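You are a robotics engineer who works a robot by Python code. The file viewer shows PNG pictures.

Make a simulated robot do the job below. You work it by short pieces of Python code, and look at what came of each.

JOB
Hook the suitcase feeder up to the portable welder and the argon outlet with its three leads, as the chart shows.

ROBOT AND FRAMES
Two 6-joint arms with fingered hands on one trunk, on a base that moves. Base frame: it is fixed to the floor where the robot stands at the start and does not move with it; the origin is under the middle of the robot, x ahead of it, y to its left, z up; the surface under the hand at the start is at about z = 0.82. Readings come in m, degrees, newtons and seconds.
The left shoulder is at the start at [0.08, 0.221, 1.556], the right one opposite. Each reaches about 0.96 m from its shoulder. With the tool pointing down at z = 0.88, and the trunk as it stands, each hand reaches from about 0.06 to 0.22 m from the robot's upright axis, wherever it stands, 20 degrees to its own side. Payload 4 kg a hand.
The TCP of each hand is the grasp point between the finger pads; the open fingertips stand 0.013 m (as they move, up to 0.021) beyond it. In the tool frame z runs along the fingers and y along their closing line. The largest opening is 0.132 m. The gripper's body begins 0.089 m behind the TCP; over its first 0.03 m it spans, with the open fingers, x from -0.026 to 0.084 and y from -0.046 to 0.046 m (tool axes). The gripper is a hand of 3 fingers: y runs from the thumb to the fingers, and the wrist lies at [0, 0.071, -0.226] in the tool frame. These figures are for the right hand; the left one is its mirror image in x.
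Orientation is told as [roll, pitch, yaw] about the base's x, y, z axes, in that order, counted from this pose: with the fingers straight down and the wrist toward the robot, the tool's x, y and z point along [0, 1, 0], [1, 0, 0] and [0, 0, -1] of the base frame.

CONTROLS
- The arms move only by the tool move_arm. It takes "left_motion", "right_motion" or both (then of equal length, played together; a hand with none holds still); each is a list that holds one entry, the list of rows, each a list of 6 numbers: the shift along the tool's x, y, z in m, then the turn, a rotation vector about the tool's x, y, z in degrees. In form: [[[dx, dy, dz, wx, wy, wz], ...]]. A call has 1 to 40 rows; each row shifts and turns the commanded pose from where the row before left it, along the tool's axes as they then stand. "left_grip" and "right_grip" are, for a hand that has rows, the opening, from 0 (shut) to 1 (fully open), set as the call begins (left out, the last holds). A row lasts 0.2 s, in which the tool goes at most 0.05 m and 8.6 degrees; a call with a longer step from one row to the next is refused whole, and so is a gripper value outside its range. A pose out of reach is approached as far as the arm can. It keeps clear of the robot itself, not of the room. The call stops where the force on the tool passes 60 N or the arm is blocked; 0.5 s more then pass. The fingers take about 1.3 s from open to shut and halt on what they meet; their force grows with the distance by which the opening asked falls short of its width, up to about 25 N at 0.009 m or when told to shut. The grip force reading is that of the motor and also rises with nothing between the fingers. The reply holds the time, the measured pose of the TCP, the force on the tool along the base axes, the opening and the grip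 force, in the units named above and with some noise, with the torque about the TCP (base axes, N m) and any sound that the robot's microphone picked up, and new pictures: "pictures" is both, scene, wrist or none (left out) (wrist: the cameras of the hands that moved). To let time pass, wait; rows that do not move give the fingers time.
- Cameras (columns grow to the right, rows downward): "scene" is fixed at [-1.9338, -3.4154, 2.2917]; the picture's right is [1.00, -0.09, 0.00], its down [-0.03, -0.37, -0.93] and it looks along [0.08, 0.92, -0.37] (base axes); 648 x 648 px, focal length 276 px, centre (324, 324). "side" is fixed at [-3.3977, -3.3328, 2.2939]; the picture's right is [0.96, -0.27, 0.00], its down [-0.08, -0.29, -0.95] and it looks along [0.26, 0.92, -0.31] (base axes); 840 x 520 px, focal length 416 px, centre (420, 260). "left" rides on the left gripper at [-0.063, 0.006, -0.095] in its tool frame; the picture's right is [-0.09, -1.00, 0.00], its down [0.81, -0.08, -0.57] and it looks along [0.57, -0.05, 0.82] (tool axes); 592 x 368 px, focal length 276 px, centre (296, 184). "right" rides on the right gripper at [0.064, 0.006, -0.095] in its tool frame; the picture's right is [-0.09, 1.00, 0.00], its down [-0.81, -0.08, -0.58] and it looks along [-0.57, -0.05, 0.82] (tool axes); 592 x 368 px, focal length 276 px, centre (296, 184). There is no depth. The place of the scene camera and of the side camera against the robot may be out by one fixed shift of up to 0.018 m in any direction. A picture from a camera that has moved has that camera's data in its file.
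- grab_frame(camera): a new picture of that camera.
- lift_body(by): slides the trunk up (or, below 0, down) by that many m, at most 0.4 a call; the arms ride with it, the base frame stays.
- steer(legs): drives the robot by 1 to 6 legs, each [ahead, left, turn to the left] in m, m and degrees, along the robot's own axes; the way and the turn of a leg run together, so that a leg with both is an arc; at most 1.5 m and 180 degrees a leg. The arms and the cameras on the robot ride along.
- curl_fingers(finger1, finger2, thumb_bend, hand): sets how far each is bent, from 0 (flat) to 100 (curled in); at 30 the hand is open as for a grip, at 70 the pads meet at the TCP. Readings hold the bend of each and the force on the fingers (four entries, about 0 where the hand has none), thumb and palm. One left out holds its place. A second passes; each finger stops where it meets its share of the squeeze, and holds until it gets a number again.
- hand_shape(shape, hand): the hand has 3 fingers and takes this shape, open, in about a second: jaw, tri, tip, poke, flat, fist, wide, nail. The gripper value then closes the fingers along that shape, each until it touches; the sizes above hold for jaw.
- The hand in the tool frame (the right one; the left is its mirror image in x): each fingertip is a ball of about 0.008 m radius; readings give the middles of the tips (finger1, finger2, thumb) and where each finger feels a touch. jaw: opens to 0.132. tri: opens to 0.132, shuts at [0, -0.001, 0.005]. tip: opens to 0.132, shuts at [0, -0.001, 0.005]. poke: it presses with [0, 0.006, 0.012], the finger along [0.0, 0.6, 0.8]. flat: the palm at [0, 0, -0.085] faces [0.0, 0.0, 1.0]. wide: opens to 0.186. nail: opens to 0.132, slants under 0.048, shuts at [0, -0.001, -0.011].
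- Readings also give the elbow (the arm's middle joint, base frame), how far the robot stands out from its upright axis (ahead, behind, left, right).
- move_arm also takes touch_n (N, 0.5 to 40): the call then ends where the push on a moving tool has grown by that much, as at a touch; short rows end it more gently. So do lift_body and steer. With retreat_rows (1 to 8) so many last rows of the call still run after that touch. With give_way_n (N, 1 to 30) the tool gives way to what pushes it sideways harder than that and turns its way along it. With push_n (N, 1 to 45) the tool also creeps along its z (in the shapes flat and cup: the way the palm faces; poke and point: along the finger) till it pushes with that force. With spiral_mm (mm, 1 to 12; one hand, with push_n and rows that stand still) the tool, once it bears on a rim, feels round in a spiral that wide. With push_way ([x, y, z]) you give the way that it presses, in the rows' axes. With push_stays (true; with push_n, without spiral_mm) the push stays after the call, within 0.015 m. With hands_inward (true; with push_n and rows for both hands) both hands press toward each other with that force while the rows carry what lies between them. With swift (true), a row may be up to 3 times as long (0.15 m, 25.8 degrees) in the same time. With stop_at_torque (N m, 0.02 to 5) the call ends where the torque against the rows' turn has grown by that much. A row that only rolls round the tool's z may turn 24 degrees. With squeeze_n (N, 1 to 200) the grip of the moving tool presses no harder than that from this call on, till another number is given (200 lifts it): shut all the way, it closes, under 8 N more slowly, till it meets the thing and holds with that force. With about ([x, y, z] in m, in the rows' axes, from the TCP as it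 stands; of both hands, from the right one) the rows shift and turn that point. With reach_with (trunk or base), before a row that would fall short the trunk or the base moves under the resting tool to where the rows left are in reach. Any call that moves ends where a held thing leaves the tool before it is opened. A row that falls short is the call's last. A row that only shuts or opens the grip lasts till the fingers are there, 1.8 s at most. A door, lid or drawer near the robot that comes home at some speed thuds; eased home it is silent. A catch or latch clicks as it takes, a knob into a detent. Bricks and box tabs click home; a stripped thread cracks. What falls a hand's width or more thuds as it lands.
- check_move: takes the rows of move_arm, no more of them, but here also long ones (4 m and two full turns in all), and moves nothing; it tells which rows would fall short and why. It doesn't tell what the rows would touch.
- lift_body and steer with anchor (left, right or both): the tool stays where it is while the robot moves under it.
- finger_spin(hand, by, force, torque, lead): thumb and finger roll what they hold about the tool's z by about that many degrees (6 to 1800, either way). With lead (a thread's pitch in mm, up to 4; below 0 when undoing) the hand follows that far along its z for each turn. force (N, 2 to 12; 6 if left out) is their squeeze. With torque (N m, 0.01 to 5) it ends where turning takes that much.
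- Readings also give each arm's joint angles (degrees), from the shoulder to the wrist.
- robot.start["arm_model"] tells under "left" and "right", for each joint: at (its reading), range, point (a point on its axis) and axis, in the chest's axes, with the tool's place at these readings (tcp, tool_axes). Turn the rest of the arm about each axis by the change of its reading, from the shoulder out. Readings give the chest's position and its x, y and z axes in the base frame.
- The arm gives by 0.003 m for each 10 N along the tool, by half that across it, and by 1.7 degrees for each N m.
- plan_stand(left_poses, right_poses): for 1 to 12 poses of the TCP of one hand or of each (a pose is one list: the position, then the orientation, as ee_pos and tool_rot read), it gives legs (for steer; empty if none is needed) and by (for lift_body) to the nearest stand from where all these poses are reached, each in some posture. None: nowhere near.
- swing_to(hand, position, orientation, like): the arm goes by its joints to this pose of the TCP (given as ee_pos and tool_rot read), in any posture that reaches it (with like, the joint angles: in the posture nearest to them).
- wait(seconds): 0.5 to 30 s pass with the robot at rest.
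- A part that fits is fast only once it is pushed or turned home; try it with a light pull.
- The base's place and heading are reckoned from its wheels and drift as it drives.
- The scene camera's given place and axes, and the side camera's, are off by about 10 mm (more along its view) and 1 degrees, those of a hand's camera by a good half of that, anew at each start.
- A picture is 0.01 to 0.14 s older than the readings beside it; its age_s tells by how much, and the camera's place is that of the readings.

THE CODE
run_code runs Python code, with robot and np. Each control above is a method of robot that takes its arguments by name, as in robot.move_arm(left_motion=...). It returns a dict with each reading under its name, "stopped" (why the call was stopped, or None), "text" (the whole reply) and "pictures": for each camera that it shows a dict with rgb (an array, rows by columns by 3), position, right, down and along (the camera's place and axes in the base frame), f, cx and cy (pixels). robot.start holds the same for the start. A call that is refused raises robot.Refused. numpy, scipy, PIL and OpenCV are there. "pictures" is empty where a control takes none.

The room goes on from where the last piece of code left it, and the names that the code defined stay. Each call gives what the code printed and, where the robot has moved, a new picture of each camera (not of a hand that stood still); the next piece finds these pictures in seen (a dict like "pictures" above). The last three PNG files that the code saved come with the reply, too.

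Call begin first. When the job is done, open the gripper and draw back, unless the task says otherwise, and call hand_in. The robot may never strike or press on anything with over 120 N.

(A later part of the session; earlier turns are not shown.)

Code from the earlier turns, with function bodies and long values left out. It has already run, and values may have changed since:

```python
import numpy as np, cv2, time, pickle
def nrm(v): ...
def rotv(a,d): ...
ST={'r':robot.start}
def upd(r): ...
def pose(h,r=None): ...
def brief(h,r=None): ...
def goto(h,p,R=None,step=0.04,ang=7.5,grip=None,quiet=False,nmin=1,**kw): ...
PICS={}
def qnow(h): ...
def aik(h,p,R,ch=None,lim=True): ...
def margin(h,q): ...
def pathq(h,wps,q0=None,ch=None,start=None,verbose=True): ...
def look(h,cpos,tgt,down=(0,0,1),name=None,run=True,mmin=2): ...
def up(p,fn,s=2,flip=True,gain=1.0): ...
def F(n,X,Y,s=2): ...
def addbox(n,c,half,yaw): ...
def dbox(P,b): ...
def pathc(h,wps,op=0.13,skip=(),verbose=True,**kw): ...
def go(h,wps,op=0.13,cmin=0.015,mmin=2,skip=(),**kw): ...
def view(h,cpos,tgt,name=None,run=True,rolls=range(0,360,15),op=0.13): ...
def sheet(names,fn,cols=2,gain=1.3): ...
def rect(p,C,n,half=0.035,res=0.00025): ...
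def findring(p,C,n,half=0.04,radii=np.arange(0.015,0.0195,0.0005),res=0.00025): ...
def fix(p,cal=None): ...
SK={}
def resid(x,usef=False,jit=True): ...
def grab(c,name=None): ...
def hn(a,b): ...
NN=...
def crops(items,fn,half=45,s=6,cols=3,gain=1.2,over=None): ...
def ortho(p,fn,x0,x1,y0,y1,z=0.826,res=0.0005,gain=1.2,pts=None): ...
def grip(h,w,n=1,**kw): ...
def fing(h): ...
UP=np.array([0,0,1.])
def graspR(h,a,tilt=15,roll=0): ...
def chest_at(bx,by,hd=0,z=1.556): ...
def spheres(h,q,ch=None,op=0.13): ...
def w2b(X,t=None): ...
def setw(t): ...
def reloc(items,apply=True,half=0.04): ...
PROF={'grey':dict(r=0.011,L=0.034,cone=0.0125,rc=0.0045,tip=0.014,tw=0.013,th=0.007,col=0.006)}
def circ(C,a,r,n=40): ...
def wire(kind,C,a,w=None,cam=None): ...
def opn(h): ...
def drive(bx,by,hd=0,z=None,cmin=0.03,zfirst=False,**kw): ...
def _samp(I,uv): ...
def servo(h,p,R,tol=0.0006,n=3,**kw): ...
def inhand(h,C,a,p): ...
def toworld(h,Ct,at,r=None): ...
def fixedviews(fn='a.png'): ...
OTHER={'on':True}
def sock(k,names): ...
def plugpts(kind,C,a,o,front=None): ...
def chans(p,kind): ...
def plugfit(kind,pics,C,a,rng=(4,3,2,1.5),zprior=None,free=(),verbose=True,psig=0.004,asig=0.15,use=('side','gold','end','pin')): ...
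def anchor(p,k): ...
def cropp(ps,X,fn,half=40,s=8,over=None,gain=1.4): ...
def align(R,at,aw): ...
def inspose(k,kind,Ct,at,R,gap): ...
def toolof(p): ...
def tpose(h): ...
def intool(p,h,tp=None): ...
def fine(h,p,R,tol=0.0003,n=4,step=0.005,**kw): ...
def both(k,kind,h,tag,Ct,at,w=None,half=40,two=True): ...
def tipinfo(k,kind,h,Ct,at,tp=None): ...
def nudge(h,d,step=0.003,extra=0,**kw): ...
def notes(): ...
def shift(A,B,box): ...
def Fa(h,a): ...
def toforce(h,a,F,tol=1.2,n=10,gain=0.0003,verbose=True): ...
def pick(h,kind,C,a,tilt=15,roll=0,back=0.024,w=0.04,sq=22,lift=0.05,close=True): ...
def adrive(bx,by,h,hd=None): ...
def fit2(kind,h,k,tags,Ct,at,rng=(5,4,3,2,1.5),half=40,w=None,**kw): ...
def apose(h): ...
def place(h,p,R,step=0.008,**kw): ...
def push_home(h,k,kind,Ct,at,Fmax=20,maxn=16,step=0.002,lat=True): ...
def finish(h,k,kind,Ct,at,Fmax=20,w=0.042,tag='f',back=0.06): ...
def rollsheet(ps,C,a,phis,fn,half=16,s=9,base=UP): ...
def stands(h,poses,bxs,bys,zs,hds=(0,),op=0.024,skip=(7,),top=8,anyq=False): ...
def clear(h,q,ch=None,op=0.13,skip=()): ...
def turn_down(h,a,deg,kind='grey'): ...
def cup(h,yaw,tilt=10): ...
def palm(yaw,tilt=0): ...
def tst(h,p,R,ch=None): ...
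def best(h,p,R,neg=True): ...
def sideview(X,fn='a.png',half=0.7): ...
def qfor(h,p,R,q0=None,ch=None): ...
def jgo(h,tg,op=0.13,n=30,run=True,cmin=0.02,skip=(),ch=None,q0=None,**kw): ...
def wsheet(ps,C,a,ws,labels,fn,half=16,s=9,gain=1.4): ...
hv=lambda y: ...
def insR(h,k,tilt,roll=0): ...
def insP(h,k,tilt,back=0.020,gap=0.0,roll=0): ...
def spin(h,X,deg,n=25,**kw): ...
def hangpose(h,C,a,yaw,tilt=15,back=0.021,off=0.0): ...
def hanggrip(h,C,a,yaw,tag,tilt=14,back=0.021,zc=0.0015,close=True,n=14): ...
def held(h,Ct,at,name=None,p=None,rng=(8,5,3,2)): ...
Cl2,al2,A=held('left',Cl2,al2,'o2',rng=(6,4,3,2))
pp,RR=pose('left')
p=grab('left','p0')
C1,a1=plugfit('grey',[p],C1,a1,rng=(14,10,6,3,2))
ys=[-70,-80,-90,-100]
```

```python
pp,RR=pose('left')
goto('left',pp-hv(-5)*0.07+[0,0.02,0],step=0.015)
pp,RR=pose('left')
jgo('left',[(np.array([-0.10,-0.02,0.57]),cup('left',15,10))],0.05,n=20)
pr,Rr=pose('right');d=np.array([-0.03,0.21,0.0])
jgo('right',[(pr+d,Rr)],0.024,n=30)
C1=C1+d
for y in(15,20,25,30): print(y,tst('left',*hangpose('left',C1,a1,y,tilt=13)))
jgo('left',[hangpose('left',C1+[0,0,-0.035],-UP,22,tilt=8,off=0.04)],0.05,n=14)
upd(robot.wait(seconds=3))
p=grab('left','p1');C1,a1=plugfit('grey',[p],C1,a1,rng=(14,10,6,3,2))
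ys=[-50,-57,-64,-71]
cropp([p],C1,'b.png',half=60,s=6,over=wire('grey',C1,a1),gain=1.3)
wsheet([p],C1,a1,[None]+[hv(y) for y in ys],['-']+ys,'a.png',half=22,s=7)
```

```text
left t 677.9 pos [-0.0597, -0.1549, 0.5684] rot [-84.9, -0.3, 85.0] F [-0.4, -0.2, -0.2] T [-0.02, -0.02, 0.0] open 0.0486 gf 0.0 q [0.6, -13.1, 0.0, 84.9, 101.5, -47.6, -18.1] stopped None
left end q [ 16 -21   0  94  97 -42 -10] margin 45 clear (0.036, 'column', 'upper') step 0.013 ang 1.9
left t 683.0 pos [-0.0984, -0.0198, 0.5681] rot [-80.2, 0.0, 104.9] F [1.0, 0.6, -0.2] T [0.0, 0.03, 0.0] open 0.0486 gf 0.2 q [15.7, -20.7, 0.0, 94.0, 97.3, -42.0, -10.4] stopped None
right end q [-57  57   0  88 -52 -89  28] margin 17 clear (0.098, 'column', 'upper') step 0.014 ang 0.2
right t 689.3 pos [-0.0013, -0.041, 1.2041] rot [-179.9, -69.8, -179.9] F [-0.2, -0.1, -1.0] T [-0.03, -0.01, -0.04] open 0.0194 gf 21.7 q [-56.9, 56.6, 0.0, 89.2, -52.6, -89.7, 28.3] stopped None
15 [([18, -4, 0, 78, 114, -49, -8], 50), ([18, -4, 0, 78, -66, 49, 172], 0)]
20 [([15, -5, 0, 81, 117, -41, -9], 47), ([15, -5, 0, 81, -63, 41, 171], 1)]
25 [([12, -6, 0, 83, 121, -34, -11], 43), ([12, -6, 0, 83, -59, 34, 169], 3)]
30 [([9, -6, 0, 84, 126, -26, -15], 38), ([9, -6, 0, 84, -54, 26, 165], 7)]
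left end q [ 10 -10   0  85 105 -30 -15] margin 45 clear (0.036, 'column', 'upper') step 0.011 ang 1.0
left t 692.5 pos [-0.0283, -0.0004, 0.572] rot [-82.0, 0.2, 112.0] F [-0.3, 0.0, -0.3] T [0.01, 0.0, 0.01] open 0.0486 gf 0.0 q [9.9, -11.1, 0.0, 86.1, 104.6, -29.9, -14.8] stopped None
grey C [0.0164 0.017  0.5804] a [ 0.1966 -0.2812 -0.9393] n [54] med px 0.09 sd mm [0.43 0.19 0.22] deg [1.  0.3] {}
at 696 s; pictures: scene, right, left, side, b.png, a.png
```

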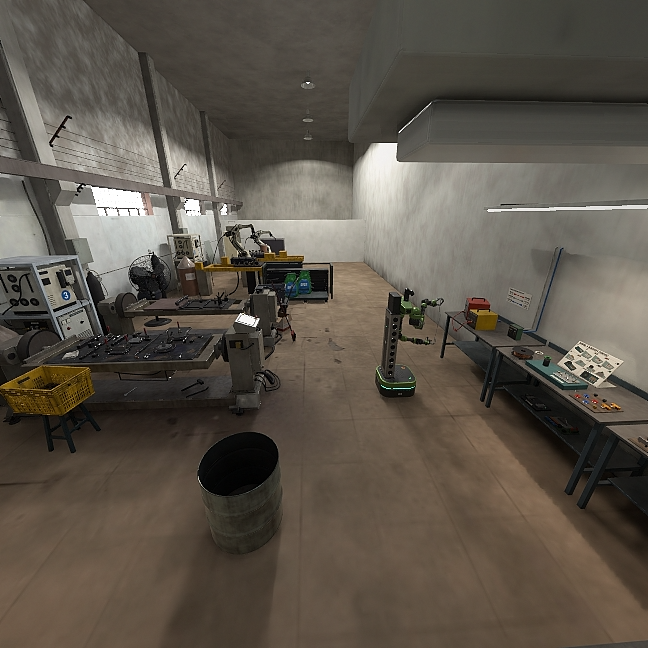

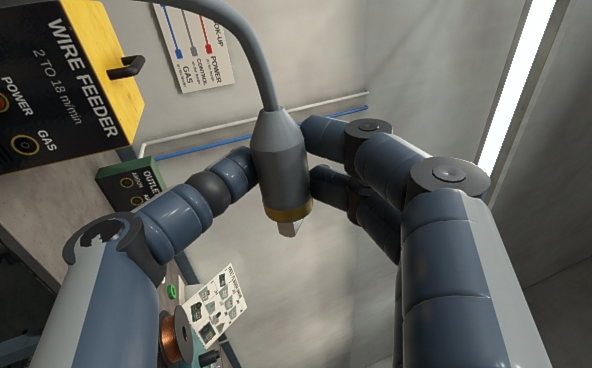

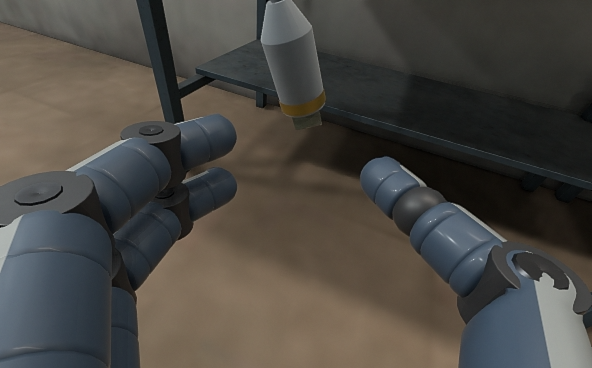

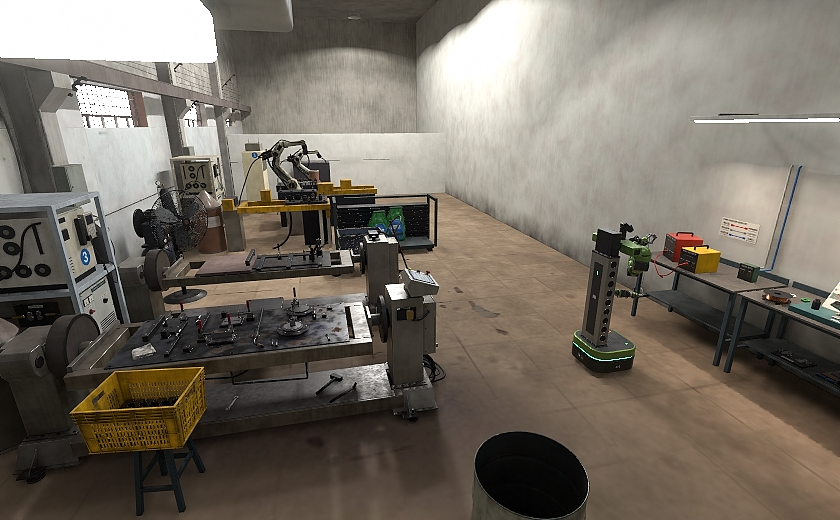

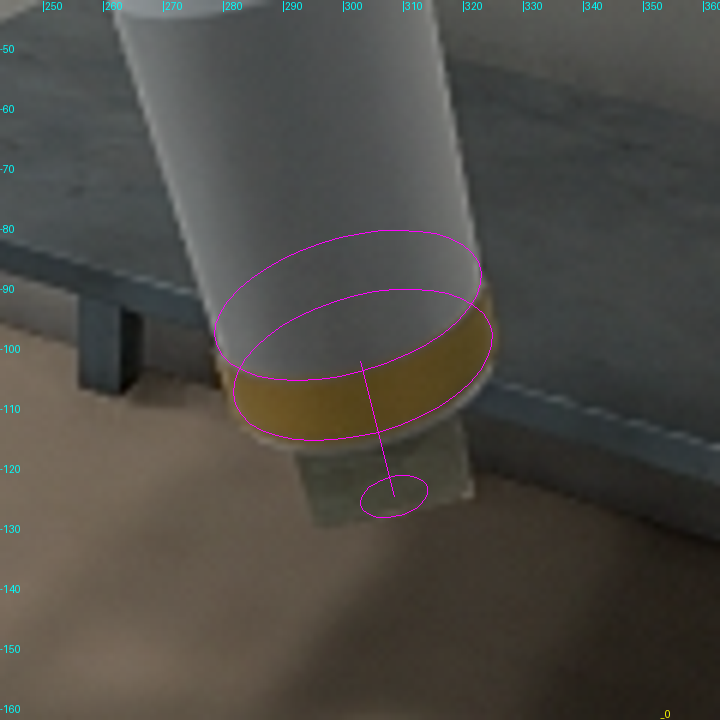

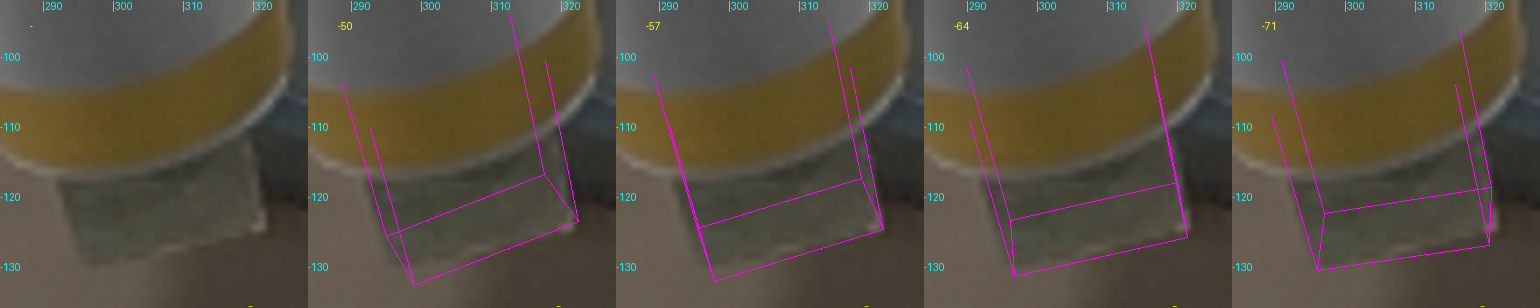

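```python
PROF['grey']['tw']=0.014
C1,a1=hanggrip('left',C1,a1,27,'q',tilt=13,back=0.0195,zc=0.0038)
Cl,al,A=held('left',[0.019,0.0,0.008],[0.97,0,0.23],p=PICS['qc'])
print(Cl-al*0.0195)
```

```text
left end q [ 10  -8   0  85 125 -30 -15] margin 39 clear (0.077, 'column', 'upper') step 0.005 ang 2.7
left t 698.5 pos [-0.0092, 0.0145, 0.6033] rot [-79.7, 19.5, 117.3] F [0.0, 0.2, -0.5] T [0.03, 0.0, -0.02] open 0.0486 gf 0.1 q [9.6, -9.1, 0.0, 86.5, 125.0, -29.6, -15.3] stopped None
centre in tool [-0.0002 -0.0016  0.0251] axis [ 0.9659 -0.0175  0.2584]
centre in tool [-0.0003 -0.0008  0.0035] axis [ 0.9692 -0.0133  0.2459]
left jaw open 0.0167 bend [64.0, 64.0, 65.0] tips [[-0.0123, 0.0164, 0.0048], [0.0121, 0.0179, 0.0043], [-0.0003, -0.0168, 0.0042]] ff [2.5, 3.4, 0.1, 0.1, 6.1, 0.1] gf 6.6
    left_touch [[-0.0113, 0.0113, 0.0027], [0.0106, 0.0102, 0.0054], [0.0008, -0.0099, 0.0043]]
left jaw open 0.018 bend [65.0, 65.0, 65.0] tips [[-0.0119, 0.0158, 0.005], [0.0121, 0.0179, 0.0043], [0.0, -0.0149, 0.0024]] ff [8.4, 11.3, 0.1, 0.0, 20.9, 0.0] gf 21.9
    left_touch [[-0.0112, 0.0114, 0.0017], [0.0126, 0.0114, 0.0037], [-0.0003, -0.0087, 0.0025]]
grey C [0.0193 0.0006 0.0059] a [ 0.9611 -0.0507  0.2716] n [46] med px 0.29 sd mm [0.36 0.08 0.31] deg [0.2 0.4] {}
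[0.0005 0.0016 0.0006]
at 704 s; pictures: scene, left, side, a.png
```

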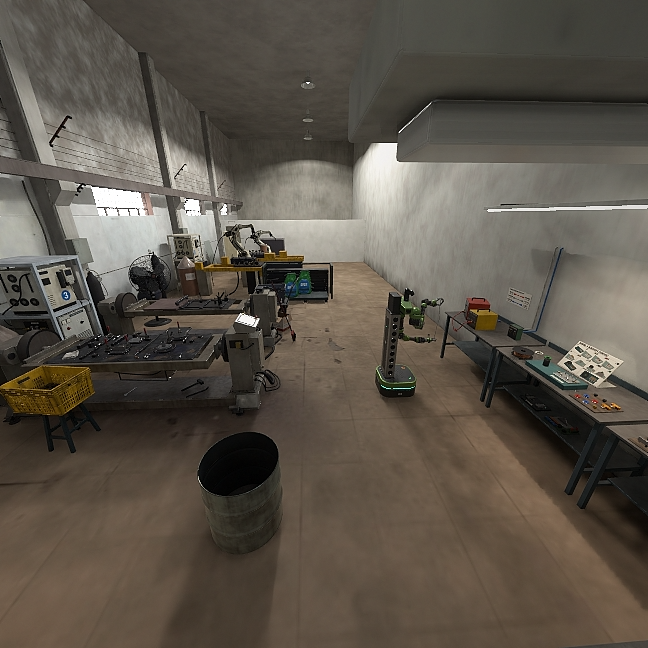

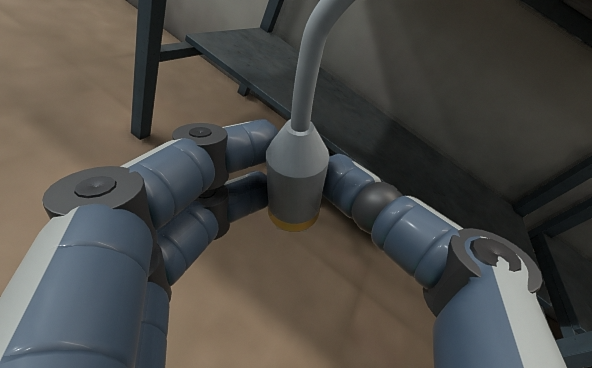

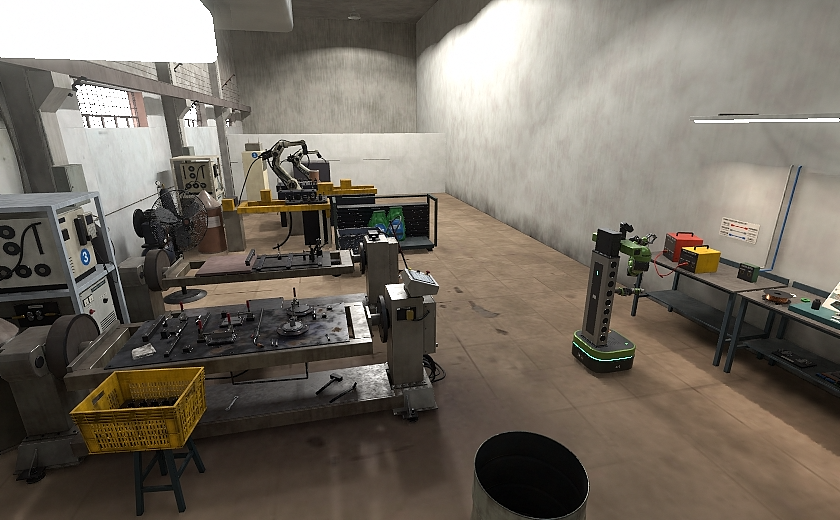

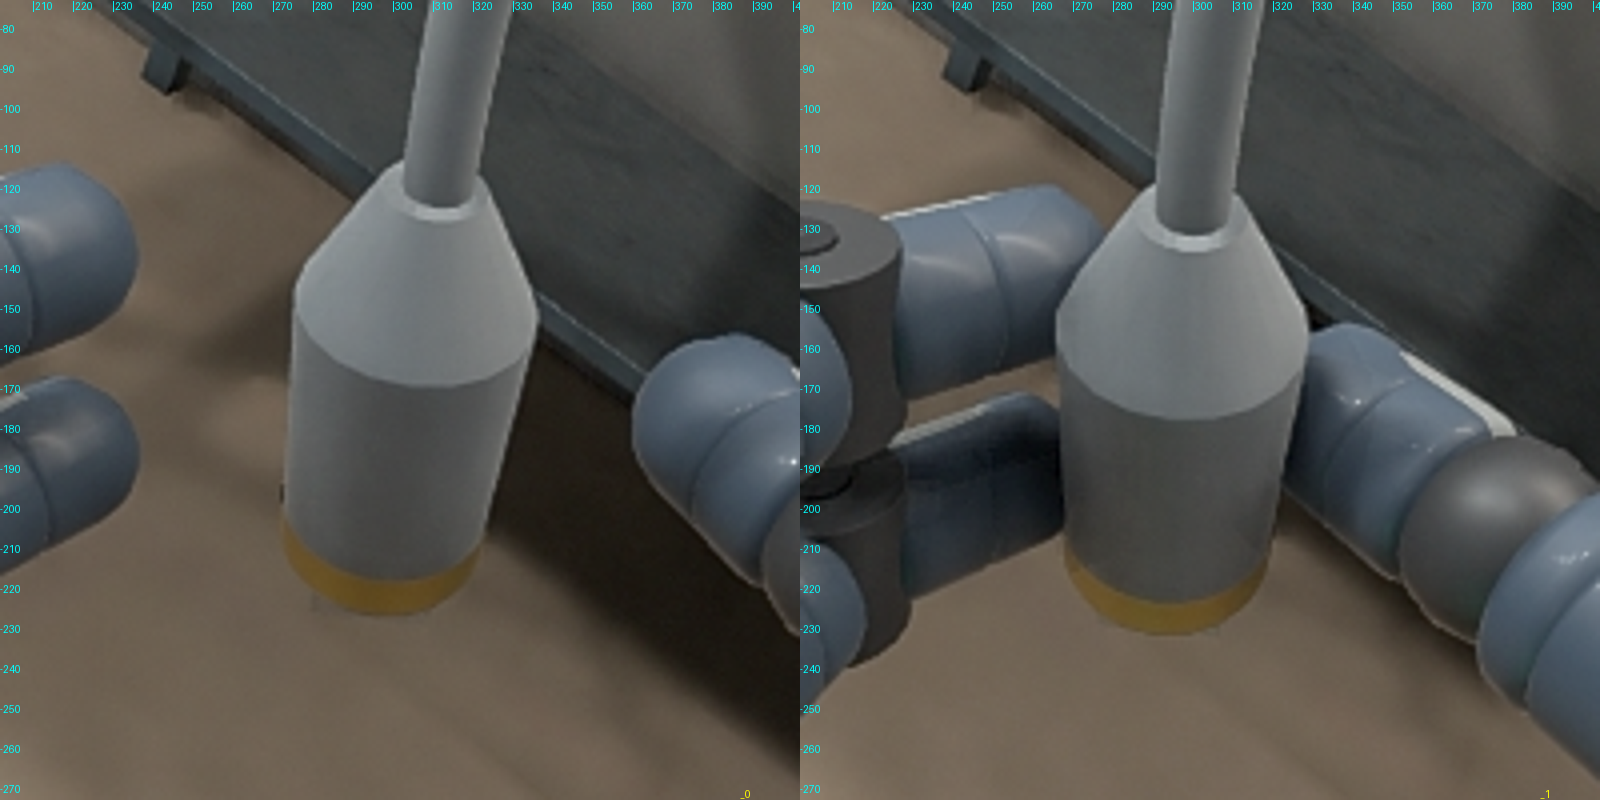

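```python
pR=PICS['g1'];ppR,RRR=toolof(pR)
CAMT={}
for h,pn in(('right','g1'),('left','qc')):
    q=intool(PICS[pn],h);CAMT[h]=(q['position'],np.c_[q['right'],q['down'],q['along']])
def camtool(h,cpos,tgt,uv,roll):
    c,M=CAMT[h];d=nrm(M@np.array([(uv[0]-296)/276,(uv[1]-184)/276,1.0]));w=nrm(np.array(tgt)-cpos)
    def fr(v,ref): e=nrm(ref-v*(v@ref));return np.c_[v,e,np.cross(v,e)]
    R=rotv(w,roll)@fr(w,-UP)@fr(d,M[:,1]).T
    return np.array(cpos)-R@c,R
def sph(h,q,ch,op=0.024): return spheres(h,q,ch,op)
s=sph('left',qnow('left'),None);print(type(s),len(s),s[0] if isinstance(s,list) else [np.shape(x) for x in s])
OTHER['on']=False
stands('left',[insP('left','FEEDER',15),insP('left','FEEDER',15,gap=0.06)],[-0.25,-0.2,-0.15,-0.1,-0.05,0.0],[0,0.1,0.2,0.3],[1.4,1.5],top=50)
OTHER['on']=True
```

```text
<class 'numpy.ndarray'> 26 [(5,), (5,), (5,), (5,), (5,), (5,), (5,), (5,), (5,), (5,), (5,), (5,), (5,), (5,), (5,), (5,), (5,), (5,), (5,), (5,), (5,), (5,), (5,), (5,), (5,), (5,)]
(24, (-0.25, 0, 1.4, 0), (0.012, 'red', 'knuckle'), [[-3, 38, 0, 56, -35, -70, -99], [-1, 27, 0, 74, -33, -75, -105]])
(24, (-0.25, 0.1, 1.4, 0), (0.012, 'red', 'knuckle'), [[-13, 41, 0, 50, -39, -73, -89], [-12, 29, 0, 71, -37, -80, -96]])
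(24, (-0.25, 0.2, 1.4, 0), (0.012, 'red', 'knuckle'), [[-21, 50, 0, 34, -42, -73, -77], [-21, 35, 0, 62, -40, -83, -86]])
(24, (-0.2, 0, 1.4, 0), (0.012, 'red', 'knuckle'), [[-4, 28, 0, 72, -34, -76, -103], [-1, 19, 0, 87, -32, -79, -107]])
(24, (-0.2, 0, 1.5, 0), (0.012, 'red', 'knuckle'), [[-4, 30, 0, 53, -38, -61, -91], [-1, 19, 0, 70, -36, -65, -98]])
(24, (-0.2, 0.1, 1.4, 0), (0.012, 'red', 'knuckle'), [[-14, 31, 0, 68, -38, -80, -93], [-13, 21, 0, 84, -37, -84, -98]])
(24, (-0.2, 0.1, 1.5, 0), (0.012, 'red', 'knuckle'), [[-14, 34, 0, 47, -41, -66, -81], [-13, 21, 0, 67, -39, -71, -87]])
(24, (-0.2, 0.2, 1.4, 0), (0.012, 'red', 'knuckle'), [[-23, 37, 0, 57, -40, -82, -83], [-23, 26, 0, 76, -40, -88, -88]])
(24, (-0.2, 0.2, 1.5, 0), (0.012, 'red', 'knuckle'), [[-23, 44, 0, 27, -45, -65, -67], [-23, 27, 0, 58, -42, -75, -77]])
(24, (-0.2, 0.3, 1.4, 0), (0.012, 'red', 'knuckle'), [[-31, 50, 0, 34, -42, -80, -70], [-32, 35, 0, 62, -42, -90, -78]])
(24, (-0.15, 0, 1.4, 0), (0.012, 'red', 'knuckle'), [[-4, 20, 0, 85, -34, -80, -105], [-2, 12, 0, 97, -32, -81, -109]])
(24, (-0.15, 0, 1.5, 0), (0.012, 'red', 'knuckle'), [[-4, 20, 0, 69, -37, -66, -95], [-2, 10, 0, 82, -35, -68, -99]])
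(24, (-0.15, 0.1, 1.4, 0), (0.012, 'red', 'knuckle'), [[-15, 23, 0, 81, -38, -85, -95], [-14, 14, 0, 94, -37, -87, -99]])
(24, (-0.15, 0.1, 1.5, 0), (0.012, 'red', 'knuckle'), [[-15, 23, 0, 64, -40, -72, -85], [-14, 13, 0, 79, -39, -74, -88]])
(24, (-0.15, 0.2, 1.5, 0), (0.012, 'red', 'knuckle'), [[-25, 30, 0, 53, -42, -75, -74], [-25, 18, 0, 71, -41, -80, -78]])
(24, (-0.1, 0, 1.4, 0), (0.012, 'red', 'knuckle'), [[-5, 13, 0, 96, -34, -82, -106], [-2, 4, 0, 107, -32, -83, -110]])
(24, (-0.1, 0, 1.5, 0), (0.012, 'red', 'knuckle'), [[-5, 12, 0, 81, -36, -69, -97], [-2, 3, 0, 92, -34, -69, -100]])
(24, (-0.1, 0.1, 1.4, 0), (0.012, 'red', 'knuckle'), [[-17, 15, 0, 92, -38, -88, -96], [-16, 7, 0, 104, -38, -90, -99]])
(24, (-0.1, 0.1, 1.5, 0), (0.012, 'red', 'knuckle'), [[-17, 15, 0, 77, -40, -76, -86], [-16, 5, 0, 89, -39, -77, -88]])
(24, (-0.1, 0.2, 1.5, 0), (0.012, 'red', 'knuckle'), [[-28, 21, 0, 67, -42, -80, -76], [-28, 11, 0, 81, -41, -84, -78]])
(24, (-0.1, 0.3, 1.5, 0), (0.012, 'red', 'knuckle'), [[-37, 32, 0, 49, -43, -82, -64], [-38, 20, 0, 68, -42, -88, -68]])
(24, (-0.05, 0, 1.4, 0), (0.012, 'red', 'knuckle'), [[-5, 5, 0, 105, -34, -85, -107], [-2, -3, 0, 115, -32, -84, -110]])
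(24, (-0.05, 0, 1.5, 0), (0.012, 'red', 'knuckle'), [[-5, 4, 0, 91, -36, -71, -97], [-2, -5, 0, 100, -34, -70, -101]])
(24, (-0.05, 0.1, 1.5, 0), (0.012, 'red', 'knuckle'), [[-19, 7, 0, 87, -40, -79, -86], [-18, -2, 0, 97, -39, -79, -87]])
(24, (-0.05, 0.2, 1.5, 0), (0.012, 'red', 'knuckle'), [[-30, 14, 0, 78, -42, -85, -76], [-31, 4, 0, 90, -42, -87, -77]])
(24, (0.0, 0, 1.4, 0), (0.012, 'red', 'knuckle'), [[-6, -2, 0, 114, -34, -86, -107], [-2, -11, 0, 122, -32, -84, -110]])
(24, (0.0, 0, 1.5, 0), (0.012, 'red', 'knuckle'), [[-6, -4, 0, 99, -36, -72, -97], [-2, -13, 0, 107, -35, -70, -100]])
(24, (0.0, 0.1, 1.5, 0), (0.012, 'red', 'knuckle'), [[-21, 0, 0, 95, -40, -81, -85], [-21, -10, 0, 105, -40, -81, -85]])
(24, (0.0, 0.2, 1.5, 0), (0.012, 'red', 'knuckle'), [[-34, 7, 0, 87, -42, -89, -75], [-36, -2, 0, 97, -42, -91, -74]])
(23, (-0.15, 0.2, 1.4, 0), (0.012, 'red', 'knuckle'), [[-25, 29, 0, 72, -40, -88, -86], [-25, 19, 0, 87, -41, -92, -89]])
(23, (-0.05, 0.1, 1.4, 0), (0.012, 'red', 'knuckle'), [[-19, 8, 0, 102, -39, -91, -96], [-18, 0, 0, 112, -39, -92, -98]])
(22, (-0.25, 0, 1.5, 0), (0.012, 'red', 'knuckle'), [[-3, 46, 0, 24, -44, -51, -81], [-1, 29, 0, 55, -37, -60, -94]])
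(22, (-0.05, 0.3, 1.5, 0), (0.012, 'red', 'knuckle'), [[-40, 24, 0, 63, -42, -88, -66], [-42, 14, 0, 78, -42, -93, -67]])
(21, (-0.15, 0.3, 1.5, 0), (0.012, 'red', 'knuckle'), [[-34, 46, 0, 23, -45, -71, -58], [-35, 28, 0, 56, -42, -82, -67]])
(21, (0.0, 0.1, 1.4, 0), (0.012, 'red', 'knuckle'), [[-21, 1, 0, 110, -40, -94, -96], [-21, -8, 0, 120, -39, -94, -96]])
(20, (-0.15, 0.3, 1.4, 0), (0.012, 'red', 'knuckle'), [[-34, 38, 0, 56, -42, -89, -75], [-35, 27, 0, 75, -42, -95, -79]])
(19, (-0.1, 0.2, 1.4, 0), (0.012, 'red', 'knuckle'), [[-27, 21, 0, 84, -41, -93, -87], [-28, 12, 0, 97, -41, -96, -89]])
(18, (0.0, 0.3, 1.5, 0), (0.012, 'red', 'knuckle'), [[-44, 17, 0, 73, -42, -93, -65], [-46, 8, 0, 86, -42, -97, -65]])
(15, (-0.1, 0.3, 1.4, 0), (0.012, 'red', 'knuckle'), [[-37, 30, 0, 70, -42, -95, -77], [-38, 21, 0, 85, -43, -100, -79]])
(15, (-0.05, 0.2, 1.4, 0), (0.012, 'red', 'knuckle'), [[-30, 15, 0, 93, -42, -97, -87], [-31, 6, 0, 105, -42, -100, -88]])
(12, (0.0, 0.2, 1.4, 0), (0.012, 'red', 'knuckle'), [[-34, 8, 0, 102, -43, -101, -86], [-35, 0, 0, 112, -43, -103, -86]])
(10, (-0.05, 0.3, 1.4, 0), (0.012, 'red', 'knuckle'), [[-40, 24, 0, 80, -43, -100, -77], [-42, 15, 0, 93, -44, -105, -78]])
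(6, (0.0, 0.3, 1.4, 0), (0.012, 'red', 'knuckle'), [[-44, 18, 0, 89, -44, -105, -76], [-46, 9, 0, 101, -45, -109, -77]])
at 704 s; pictures: none, as the robot has not moved
```

```python
def armgap(qa,ha,qb,hb,ch,opa=0.024,opb=0.024):
    A=spheres(ha,qa,ch,opa);B=spheres(hb,qb,ch,opb)
    return (np.linalg.norm(A[:,None,:3]-B[None,:,:3],axis=-1)-A[:,None,3]-B[None,:,3]).min()
print(sph('left',qnow('left'),None)[:3])
def camsearch(h,tgt,cposs,uvs,ch,qo,op=0.024,top=12,extra=None,rolls=range(0,360,15)):
    o='left' if h=='right' else 'right';out=[];OTHER['on']=False
    for cp_ in cposs:
        for uv in uvs:
            for ro in rolls:
                p,R=camtool(h,np.array(cp_),tgt,uv,ro)
                if extra and not extra(p,R): continue
                for q in aik(h,p,R,ch):
                    if q[5]>-12: continue
                    m=margin(h,q)
                    if m<6: continue
                    c=clear(h,q,ch,op);g=min(armgap(q,h,x,o,ch,op) for x in qo)
                    sc_=min(m,c[0]*700,g*400)
                    if sc_>5: out.append((round(sc_,1),cp_,uv,ro,c,round(g,3),np.round(q).astype(int).tolist(),p,R))
    OTHER['on']=True;out.sort(key=lambda t:-t[0])
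    for t in out[:top]: print(t[:7],np.round(t[7],2),'x',np.round(t[8][:,0],2),'z',np.round(t[8][:,2],2))
    return out
STAND=(-0.2,0.1,0,1.47);ch=chest_at(*STAND)
qo=[[q for q in aik('left',*insP('left','FEEDER',15,gap=g),ch) if q[5]<0][0] for g in(0,0.06)]
tg=SK['FEEDER']+NN['FEEDER']*0.01
res=camsearch('right',tg,[(x,y,z) for x in(0.27,0.32,0.36) for y in(-0.06,0.0,0.06) for z in(0.92,0.96)],[(420,50),(170,70),(500,100),(100,130)],ch,qo,top=25)
```

```text
[[-0.546  -0.0714  1.106   0.065   0.    ]
 [-0.5458 -0.0715  1.0306  0.065   0.    ]
 [-0.5456 -0.0715  0.9552  0.065   0.    ]]
(50.4, (0.32, -0.06, 0.96), (170, 70), 135, (0.072, 'yel', 'cam'), np.float64(0.135), [-1, -10, 0, 94, 98, -38, 102]) [0.34 0.05 0.93] x [ 0.57 -0.72 -0.39] z [ 0.44  0.67 -0.59]
(49.0, (0.32, -0.06, 0.96), (170, 70), 120, (0.07, 'redloop', 'knuckle'), np.float64(0.141), [-1, -10, 0, 90, 107, -42, 80]) [0.34 0.05 0.92] x [ 0.66 -0.73 -0.15] z [ 0.54  0.61 -0.59]
(np.float64(47.6), (0.27, -0.06, 0.96), (170, 70), 120, (0.072, 'column', 'upper'), np.float64(0.153), [-5, -18, 0, 96, 116, -34, 71]) [0.3  0.04 0.92] x [ 0.59 -0.8  -0.15] z [ 0.6   0.55 -0.58]
(np.float64(47.1), (0.27, -0.06, 0.96), (170, 70), 135, (0.071, 'column', 'upper'), np.float64(0.151), [-5, -18, 0, 100, 106, -29, 95]) [0.3  0.05 0.94] x [ 0.5  -0.77 -0.39] z [ 0.52  0.63 -0.58]
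(np.float64(46.8), (0.27, -0.06, 0.92), (170, 70), 150, (0.071, 'redloop', 'tip'), np.float64(0.17), [-2, -16, 0, 92, 117, -32, 99]) [0.3  0.05 0.92] x [ 0.41 -0.66 -0.63] z [ 0.47  0.75 -0.47]
(np.float64(45.6), (0.27, -0.06, 0.92), (170, 70), 165, (0.072, 'column', 'upper'), np.float64(0.17), [0, -15, 0, 94, 103, -30, 126]) [0.3  0.05 0.93] x [ 0.26 -0.54 -0.8 ] z [ 0.4   0.82 -0.42]
(44.8, (0.32, -0.06, 0.92), (170, 70), 150, (0.064, 'yel', 'knuckle'), np.float64(0.148), [1, -8, 0, 85, 109, -39, 107]) [0.34 0.05 0.92] x [ 0.48 -0.61 -0.63] z [ 0.39  0.79 -0.48]
(np.float64(44.6), (0.27, -0.06, 0.96), (170, 70), 150, (0.071, 'column', 'upper'), np.float64(0.152), [-3, -17, 0, 102, 92, -27, 124]) [0.3  0.05 0.95] x [ 0.37 -0.71 -0.6 ] z [ 0.44  0.71 -0.56]
(np.float64(43.8), (0.27, -0.06, 0.96), (100, 130), 255, (0.064, 'yel', 'knuckle'), np.float64(0.138), [12, 4, 0, 78, 70, -71, -128]) [0.34 0.02 1.  ] x [-0.8   0.2  -0.56] z [0.11 0.97 0.2 ]
(np.float64(43.7), (0.27, -0.06, 0.96), (170, 70), 105, (0.064, 'redloop', 'tip'), np.float64(0.159), [-5, -18, 0, 92, 120, -41, 51]) [0.3  0.04 0.91] x [ 0.63 -0.77  0.1 ] z [ 0.69  0.48 -0.54]
(np.float64(43.2), (0.27, -0.06, 0.96), (100, 130), 135, (0.065, 'redloop', 'tip'), np.float64(0.162), [-8, -17, 0, 104, 65, -25, 128]) [0.29 0.04 0.91] x [ 0.45 -0.85 -0.27] z [ 0.42  0.47 -0.78]
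(42.7, (0.32, -0.06, 0.96), (170, 70), 150, (0.061, 'yel', 'knuckle'), np.float64(0.134), [0, -9, 0, 96, 87, -36, 127]) [0.34 0.05 0.95] x [ 0.44 -0.67 -0.6 ] z [ 0.35  0.74 -0.57]
(42.0, (0.27, 0.0, 0.96), (100, 130), 285, (0.06, 'yel', 'tip'), np.float64(0.111), [5, 2, 0, 72, 82, -60, -107]) [0.37 0.05 1.  ] x [-0.86  0.5  -0.12] z [0.42 0.81 0.42]
(42.0, (0.32, -0.06, 0.96), (100, 130), 135, (0.06, 'redloop', 'tip'), np.float64(0.149), [-4, -10, 0, 97, 67, -35, 123]) [0.33 0.04 0.91] x [ 0.53 -0.8  -0.26] z [ 0.36  0.5  -0.79]
(np.float64(41.7), (0.27, -0.06, 0.96), (100, 130), 270, (0.063, 'yel', 'knuckle'), np.float64(0.143), [13, 6, 0, 72, 75, -73, -120]) [0.35 0.01 1.  ] x [-0.88  0.32 -0.36] z [0.2  0.92 0.33]
(40.6, (0.27, 0.0, 0.96), (170, 70), 15, (0.058, 'yel', 'tip'), np.float64(0.151), [-4, -5, 0, 68, 106, -57, -35]) [0.36 0.04 0.9 ] x [-0.03  0.07  1.  ] z [0.95 0.31 0.01]
(np.float64(40.2), (0.27, 0.0, 0.96), (100, 130), 270, (0.06, 'yel', 'knuckle'), np.float64(0.1), [5, 1, 0, 77, 74, -59, -114]) [0.36 0.06 1.  ] x [-0.84  0.42 -0.35] z [0.31 0.9  0.32]
(np.float64(40.1), (0.27, -0.06, 0.96), (100, 130), 285, (0.064, 'yel', 'knuckle'), np.float64(0.153), [14, 7, 0, 65, 80, -75, -112]) [0.36 0.   1.  ] x [-0.91  0.4  -0.12] z [0.31 0.84 0.44]
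(39.9, (0.27, -0.06, 0.96), (420, 50), 150, (0.057, 'yel', 'tip'), np.float64(0.143), [-19, -17, 0, 98, -119, -35, 1]) [ 0.36 -0.    1.  ] x [ 0.03 -0.49 -0.87] z [ 0.9   0.39 -0.18]
(39.9, (0.27, 0.0, 0.92), (420, 50), 150, (0.057, 'yel', 'tip'), np.float64(0.128), [-33, -9, 0, 83, -115, -59, 4]) [0.36 0.05 0.97] x [ 0.04 -0.44 -0.9 ] z [ 0.95  0.29 -0.1 ]
(39.9, (0.27, 0.06, 0.96), (170, 70), 15, (0.057, 'redloop', 'knuckle'), np.float64(0.109), [-19, -6, 0, 69, 124, -37, -45]) [0.36 0.08 0.9 ] x [-0.01  0.08  1.  ] z [ 0.99  0.16 -0.01]
(39.9, (0.32, -0.06, 0.96), (170, 70), 105, (0.057, 'redloop', 'knuckle'), np.float64(0.148), [-1, -10, 0, 86, 111, -49, 60]) [0.34 0.04 0.91] x [ 0.7 -0.7  0.1] z [ 0.63  0.55 -0.55]
(np.float64(39.3), (0.27, -0.06, 0.96), (170, 70), 15, (0.059, 'redloop', 'knuckle'), np.float64(0.198), [10, -3, 0, 64, 97, -76, -33]) [ 0.36 -0.01  0.9 ] x [-0.06  0.05  1.  ] z [0.91 0.42 0.03]
(39.2, (0.27, -0.06, 0.96), (170, 70), 270, (0.056, 'yel', 'tip'), np.float64(0.154), [13, 1, 0, 81, 63, -64, -105]) [ 0.37 -0.    0.98] x [-0.84  0.46 -0.29] z [0.42 0.89 0.18]
(39.2, (0.27, -0.06, 0.96), (500, 100), 135, (0.056, 'yel', 'tip'), np.float64(0.149), [-26, -12, 0, 89, -124, -60, -4]) [ 0.37 -0.02  1.01] x [ 0.04 -0.64 -0.77] z [ 0.99  0.15 -0.08]
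at 704 s; pictures: none, as the robot has not moved
```

```python
pc,Rc=camtool('right',np.array([0.27,0.0,0.96]),tg,(100,130),270)
qRc=[q for q in aik('right',pc,Rc,ch) if q[5]<0][0]
pl,Rl=insP('left','FEEDER',15,gap=0.10);pl=pl+[0,0,0.07]
qLp=[q for q in aik('left',pl,Rl,ch) if q[5]<0][0];print(np.round(qRc),np.round(qLp),pl,armgap(qRc,'right',qLp,'left',ch))
q1=jgo('left',[([0.04,0.02,0.68],cup('left',10,20)),([0.04,0.02,0.74],palm(-20,40))],0.024,n=40,run=False)
OTHER['on']=False
jgo('right',[([0.06,-0.25,1.05],palm(10,-10)),([0.02,-0.36,0.80],palm(40,-5)),qRc],0.024,n=40,run=False)
jgo('left',[qLp],0.024,n=30,run=False,q0=q1)
OTHER['on']=True
```

```text
[   5.    1.    0.   77.   74.  -59. -114.] [ -12.   15.    0.   92.  -36.  -86. -100.] [0.4234 0.2673 0.9693] 0.13488941770868673
Traceback (most recent call last):
  File "code125", line 5, in <module>
    q1=jgo('left',[([0.04,0.02,0.68],cup('left',10,20)),([0.04,0.02,0.74],palm(-20,40))],0.024,n=40,run=False)
  File "code101", line 9, in jgo
    for t in tg: Q.append(np.array(qfor(h,*t,q0=Q[-1],ch=ch) if len(t)==2 else t,float))
                                   ~~~~^^^^^^^^^^^^^^^^^^^^^
  File "code101", line 4, in qfor
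    if not S: raise RuntimeError('no ik')
              ^^^^^^^^^^^^^^^^^^^^^^^^^^^
RuntimeError: no ik
at 704 s; pictures: none, as the robot has not moved
```

```python
OTHER['on']=False
qLm=np.array([8,8,0,100,30,-70,-45.])
jgo('left',[qLm],0.024,n=36,run=False)
jgo('right',[([0.06,-0.25,1.05],palm(10,-10)),([0.02,-0.36,0.80],palm(40,-5)),qRc],0.024,n=40,run=False)
jgo('left',[qLp],0.024,n=30,run=False,q0=qLm)
OTHER['on']=True
```

```text
left end q [  8   8   0 100  30 -70 -45] margin 39 clear (0.102, 'column', 'upper') step 0.017 ang 6.9
    [0.01 0.02 0.6 ] x [-0.   -0.37 -0.93] z [ 0.9   0.4  -0.16]
    [0.02 0.01 0.62] x [ 0.01 -0.29 -0.96] z [ 0.92  0.37 -0.1 ]
    [ 0.04 -0.02  0.68] x [ 0.11  0.06 -0.99] z [0.97 0.23 0.12]
    [ 0.05 -0.09  0.74] x [ 0.33  0.57 -0.76] z [ 0.94 -0.14  0.31]
    [ 0.06 -0.13  0.74] x [ 0.5   0.82 -0.29] z [ 0.87 -0.46  0.19]
    [ 0.06 -0.13  0.73] x [ 0.55  0.84 -0.  ] z [ 0.84 -0.55  0.02]
    [ 0.06 -0.13  0.73] x [0.56 0.83 0.07] z [ 0.83 -0.55 -0.03]
right end q [   5    1    0   77   74  -59 -114] margin 24 clear (0.098, 'column', 'upper') step 0.053 ang 5.9
    [-0.01 -0.04  1.21] x [-0.  1.  0.] z [0.94 0.   0.35]
    [ 0.01 -0.08  1.19] x [-0.01  1.    0.03] z [ 0.95 -0.    0.33]
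    [ 0.04 -0.2   1.12] x [-0.08  1.    0.06] z [0.96 0.06 0.27]
    [ 0.07 -0.32  0.89] x [-0.39  0.92 -0.03] z [ 0.92  0.39 -0.03]
    [ 0.01 -0.35  0.8 ] x [-0.74  0.67 -0.06] z [0.66 0.73 0.18]
    [-0.03 -0.33  0.71] x [-0.84  0.48 -0.24] z [0.4  0.86 0.31]
    [-0.06 -0.33  0.65] x [-0.85  0.42 -0.33] z [0.32 0.89 0.32]
left end q [ -12   15    0   92  -36  -86 -100] margin 29 clear (0.102, 'column', 'upper') step 0.012 ang 6.5
    [ 0.06 -0.13  0.73] x [0.56 0.83 0.07] z [ 0.83 -0.55 -0.03]
    [ 0.06 -0.13  0.72] x [0.58 0.8  0.13] z [ 0.81 -0.58 -0.08]
    [ 0.06 -0.15  0.69] x [0.68 0.65 0.32] z [ 0.73 -0.63 -0.26]
    [ 0.04 -0.16  0.64] x [0.83 0.27 0.49] z [ 0.55 -0.58 -0.6 ]
    [ 0.01 -0.14  0.61] x [ 0.89 -0.13  0.43] z [ 0.36 -0.35 -0.86]
    [ 0.   -0.12  0.6 ] x [ 0.9  -0.32  0.3 ] z [ 0.26 -0.15 -0.95]
    [-0.   -0.12  0.6 ] x [ 0.9  -0.36  0.26] z [ 0.24 -0.1  -0.97]
at 704 s; pictures: none, as the robot has not moved
```

```python
jgo('left',[qLm],0.024,n=34)
jgo('right',[([0.06,-0.25,1.05],palm(10,-10)),([0.02,-0.38,0.80],palm(40,-5))],0.024,n=26)
jgo('left',[qLp],0.024,n=28)
jgo('right',[qRc],0.024,n=20)
fing('left');fing('right')
Cl,al,A=held('left',Cl,al,'r0',rng=(6,4,3,2))
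sideview([0,-0.3,0.7])
```

```text
left end q [  8   8   0 100  30 -70 -45] margin 39 clear (0.078, 'other upper', 'upper') step 0.018 ang 7.3
left t 711.2 pos [0.0642, -0.1269, 0.731] rot [63.0, -85.9, -96.9] F [0.1, 0.2, -0.3] T [-0.04, -0.01, -0.02] open 0.0178 gf 22.0 q [7.9, 7.4, 0.0, 101.0, 30.1, -70.2, -44.8] stopped None
right end q [  3   3   0 113  35 -73 -39] margin 23 clear (0.078, 'other upper', 'upper') step 0.050 ang 5.7
Traceback (most recent call last):
  File "code127", line 2, in <module>
    jgo('right',[([0.06,-0.25,1.05],palm(10,-10)),([0.02,-0.38,0.80],palm(40,-5))],0.024,n=26)
    ~~~^^^^^^^^^^^^^^^^^^^^^^^^^^^^^^^^^^^^^^^^^^^^^^^^^^^^^^^^^^^^^^^^^^^^^^^^^^^^^^^^^^^^^^^
  File "code101", line 18, in jgo
    if m<1 or cl[0]<cmin or st>0.049 or an>8.4: raise RuntimeError('jgo refused')
                                                ^^^^^^^^^^^^^^^^^^^^^^^^^^^^^^^^^
RuntimeError: jgo refused
at 711 s; pictures: scene, left, side
```

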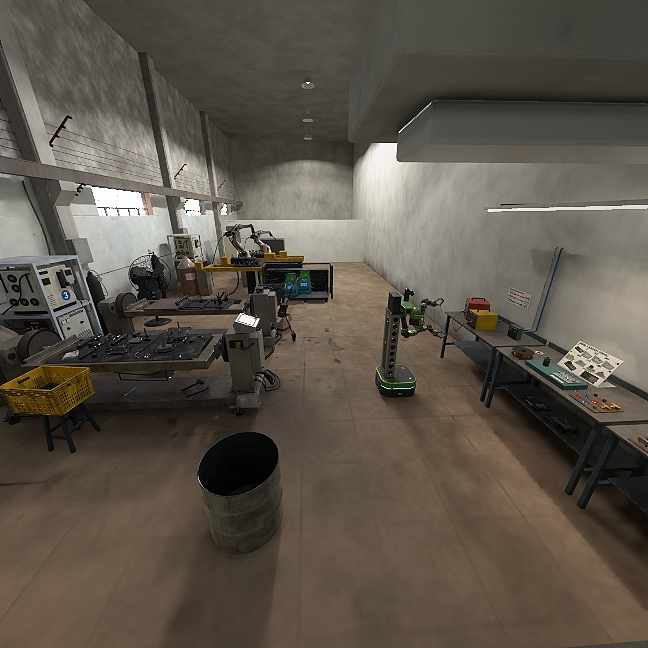

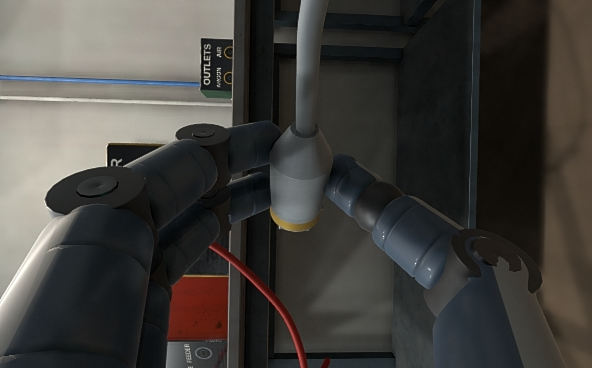

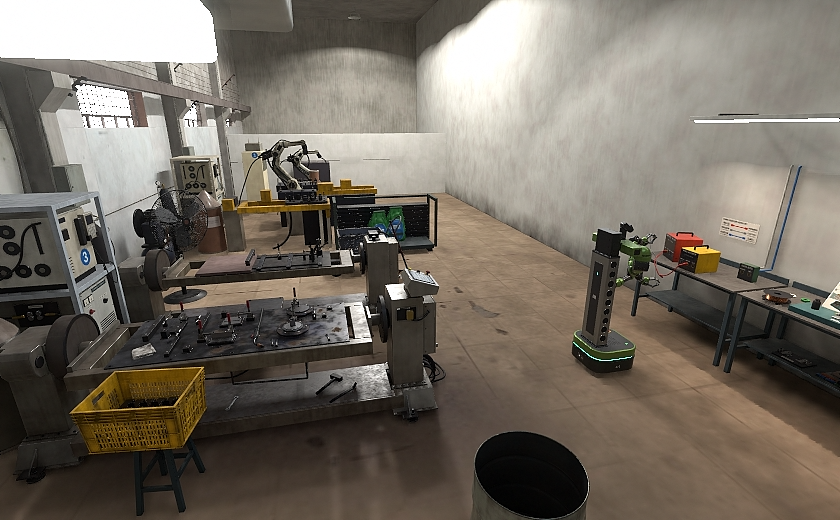

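```python
def jg(h,tg,op=0.024,n=20,**kw):
    for nn in sorted({n,min(40,int(n*1.3)),min(40,int(n*1.7)),40}):
        try: return jgo(h,tg,op,n=nn,**kw)
        except RuntimeError as e:
            if 'jgo refused' not in str(e) or nn==40: raise
jg('right',[([0.06,-0.25,1.05],palm(10,-10)),([0.02,-0.38,0.80],palm(40,-5))],n=34)
jg('left',[qLp],n=28)
jg('right',[qRc],n=20)
fing('left');fing('right')
Cl,al,A=held('left',Cl,al,'r0',rng=(6,4,3,2))
sideview([0,-0.3,0.7])
```

```text
right end q [  3   3   0 113  35 -73 -39] margin 23 clear (0.078, 'other upper', 'upper') step 0.039 ang 4.4
right t 719.3 pos [0.0225, -0.3805, 0.8035] rot [-178.1, -85.0, -141.7] F [-0.8, -0.2, -0.8] T [0.0, 0.0, 0.0] open 0.0193 gf 21.6 q [3.0, 3.0, 0.0, 113.8, 35.0, -73.5, -38.9] stopped None
left end q [ -12   15    0   92  -36  -86 -100] margin 29 clear (0.102, 'column', 'upper') step 0.013 ang 7.0
left t 725.9 pos [-0.0017, -0.1186, 0.6041] rot [14.9, 0.1, -112.2] F [-0.2, 0.4, 0.5] T [-0.03, 0.0, 0.03] open 0.0176 gf 22.1 q [-11.9, 14.6, 0.0, 93.8, -36.4, -86.0, -100.5] stopped None
right end q [   5    1    0   77   74  -59 -114] margin 33 clear (0.103, 'column', 'upper') step 0.018 ang 3.8
right t 730.3 pos [-0.0672, -0.3234, 0.6363] rot [-132.1, -62.3, -160.1] F [-0.6, -0.3, -0.7] T [-0.02, 0.02, -0.01] open 0.0196 gf 21.9 q [4.5, 0.3, 0.0, 78.9, 73.9, -58.9, -112.7] stopped None
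left jaw open 0.0175 bend [66.0, 66.0, 65.0] tips [[-0.0123, 0.0144, 0.0032], [0.0117, 0.0164, 0.0055], [0.0, -0.0161, 0.0042]] ff [9.9, 11.3, 0.0, 0.0, 21.1, 0.0] gf 22.1
    left_touch [[-0.0108, 0.0099, 0.0012], [0.0122, 0.0102, 0.0043], [-0.0002, -0.0097, 0.003]]
right jaw open 0.0196 bend [66.0, 66.0, 64.0] tips [[0.0123, 0.0142, 0.0039], [-0.0123, 0.0164, 0.0041], [-0.0004, -0.017, 0.0022]] ff [9.5, 9.1, 0.0, 0.0, 18.5, 0.0] gf 21.9
    right_touch [[0.0103, 0.0098, 0.004], [-0.0118, 0.0096, 0.003], [-0.0005, -0.0109, 0.0023]]
grey C [ 0.0181 -0.0004  0.0052] a [ 0.9528 -0.046   0.3002] n [47] med px 0.25 sd mm [0.36 0.1  0.34] deg [0.3 0.5] {}
at 730 s; pictures: scene, right, left, side, a.png
```

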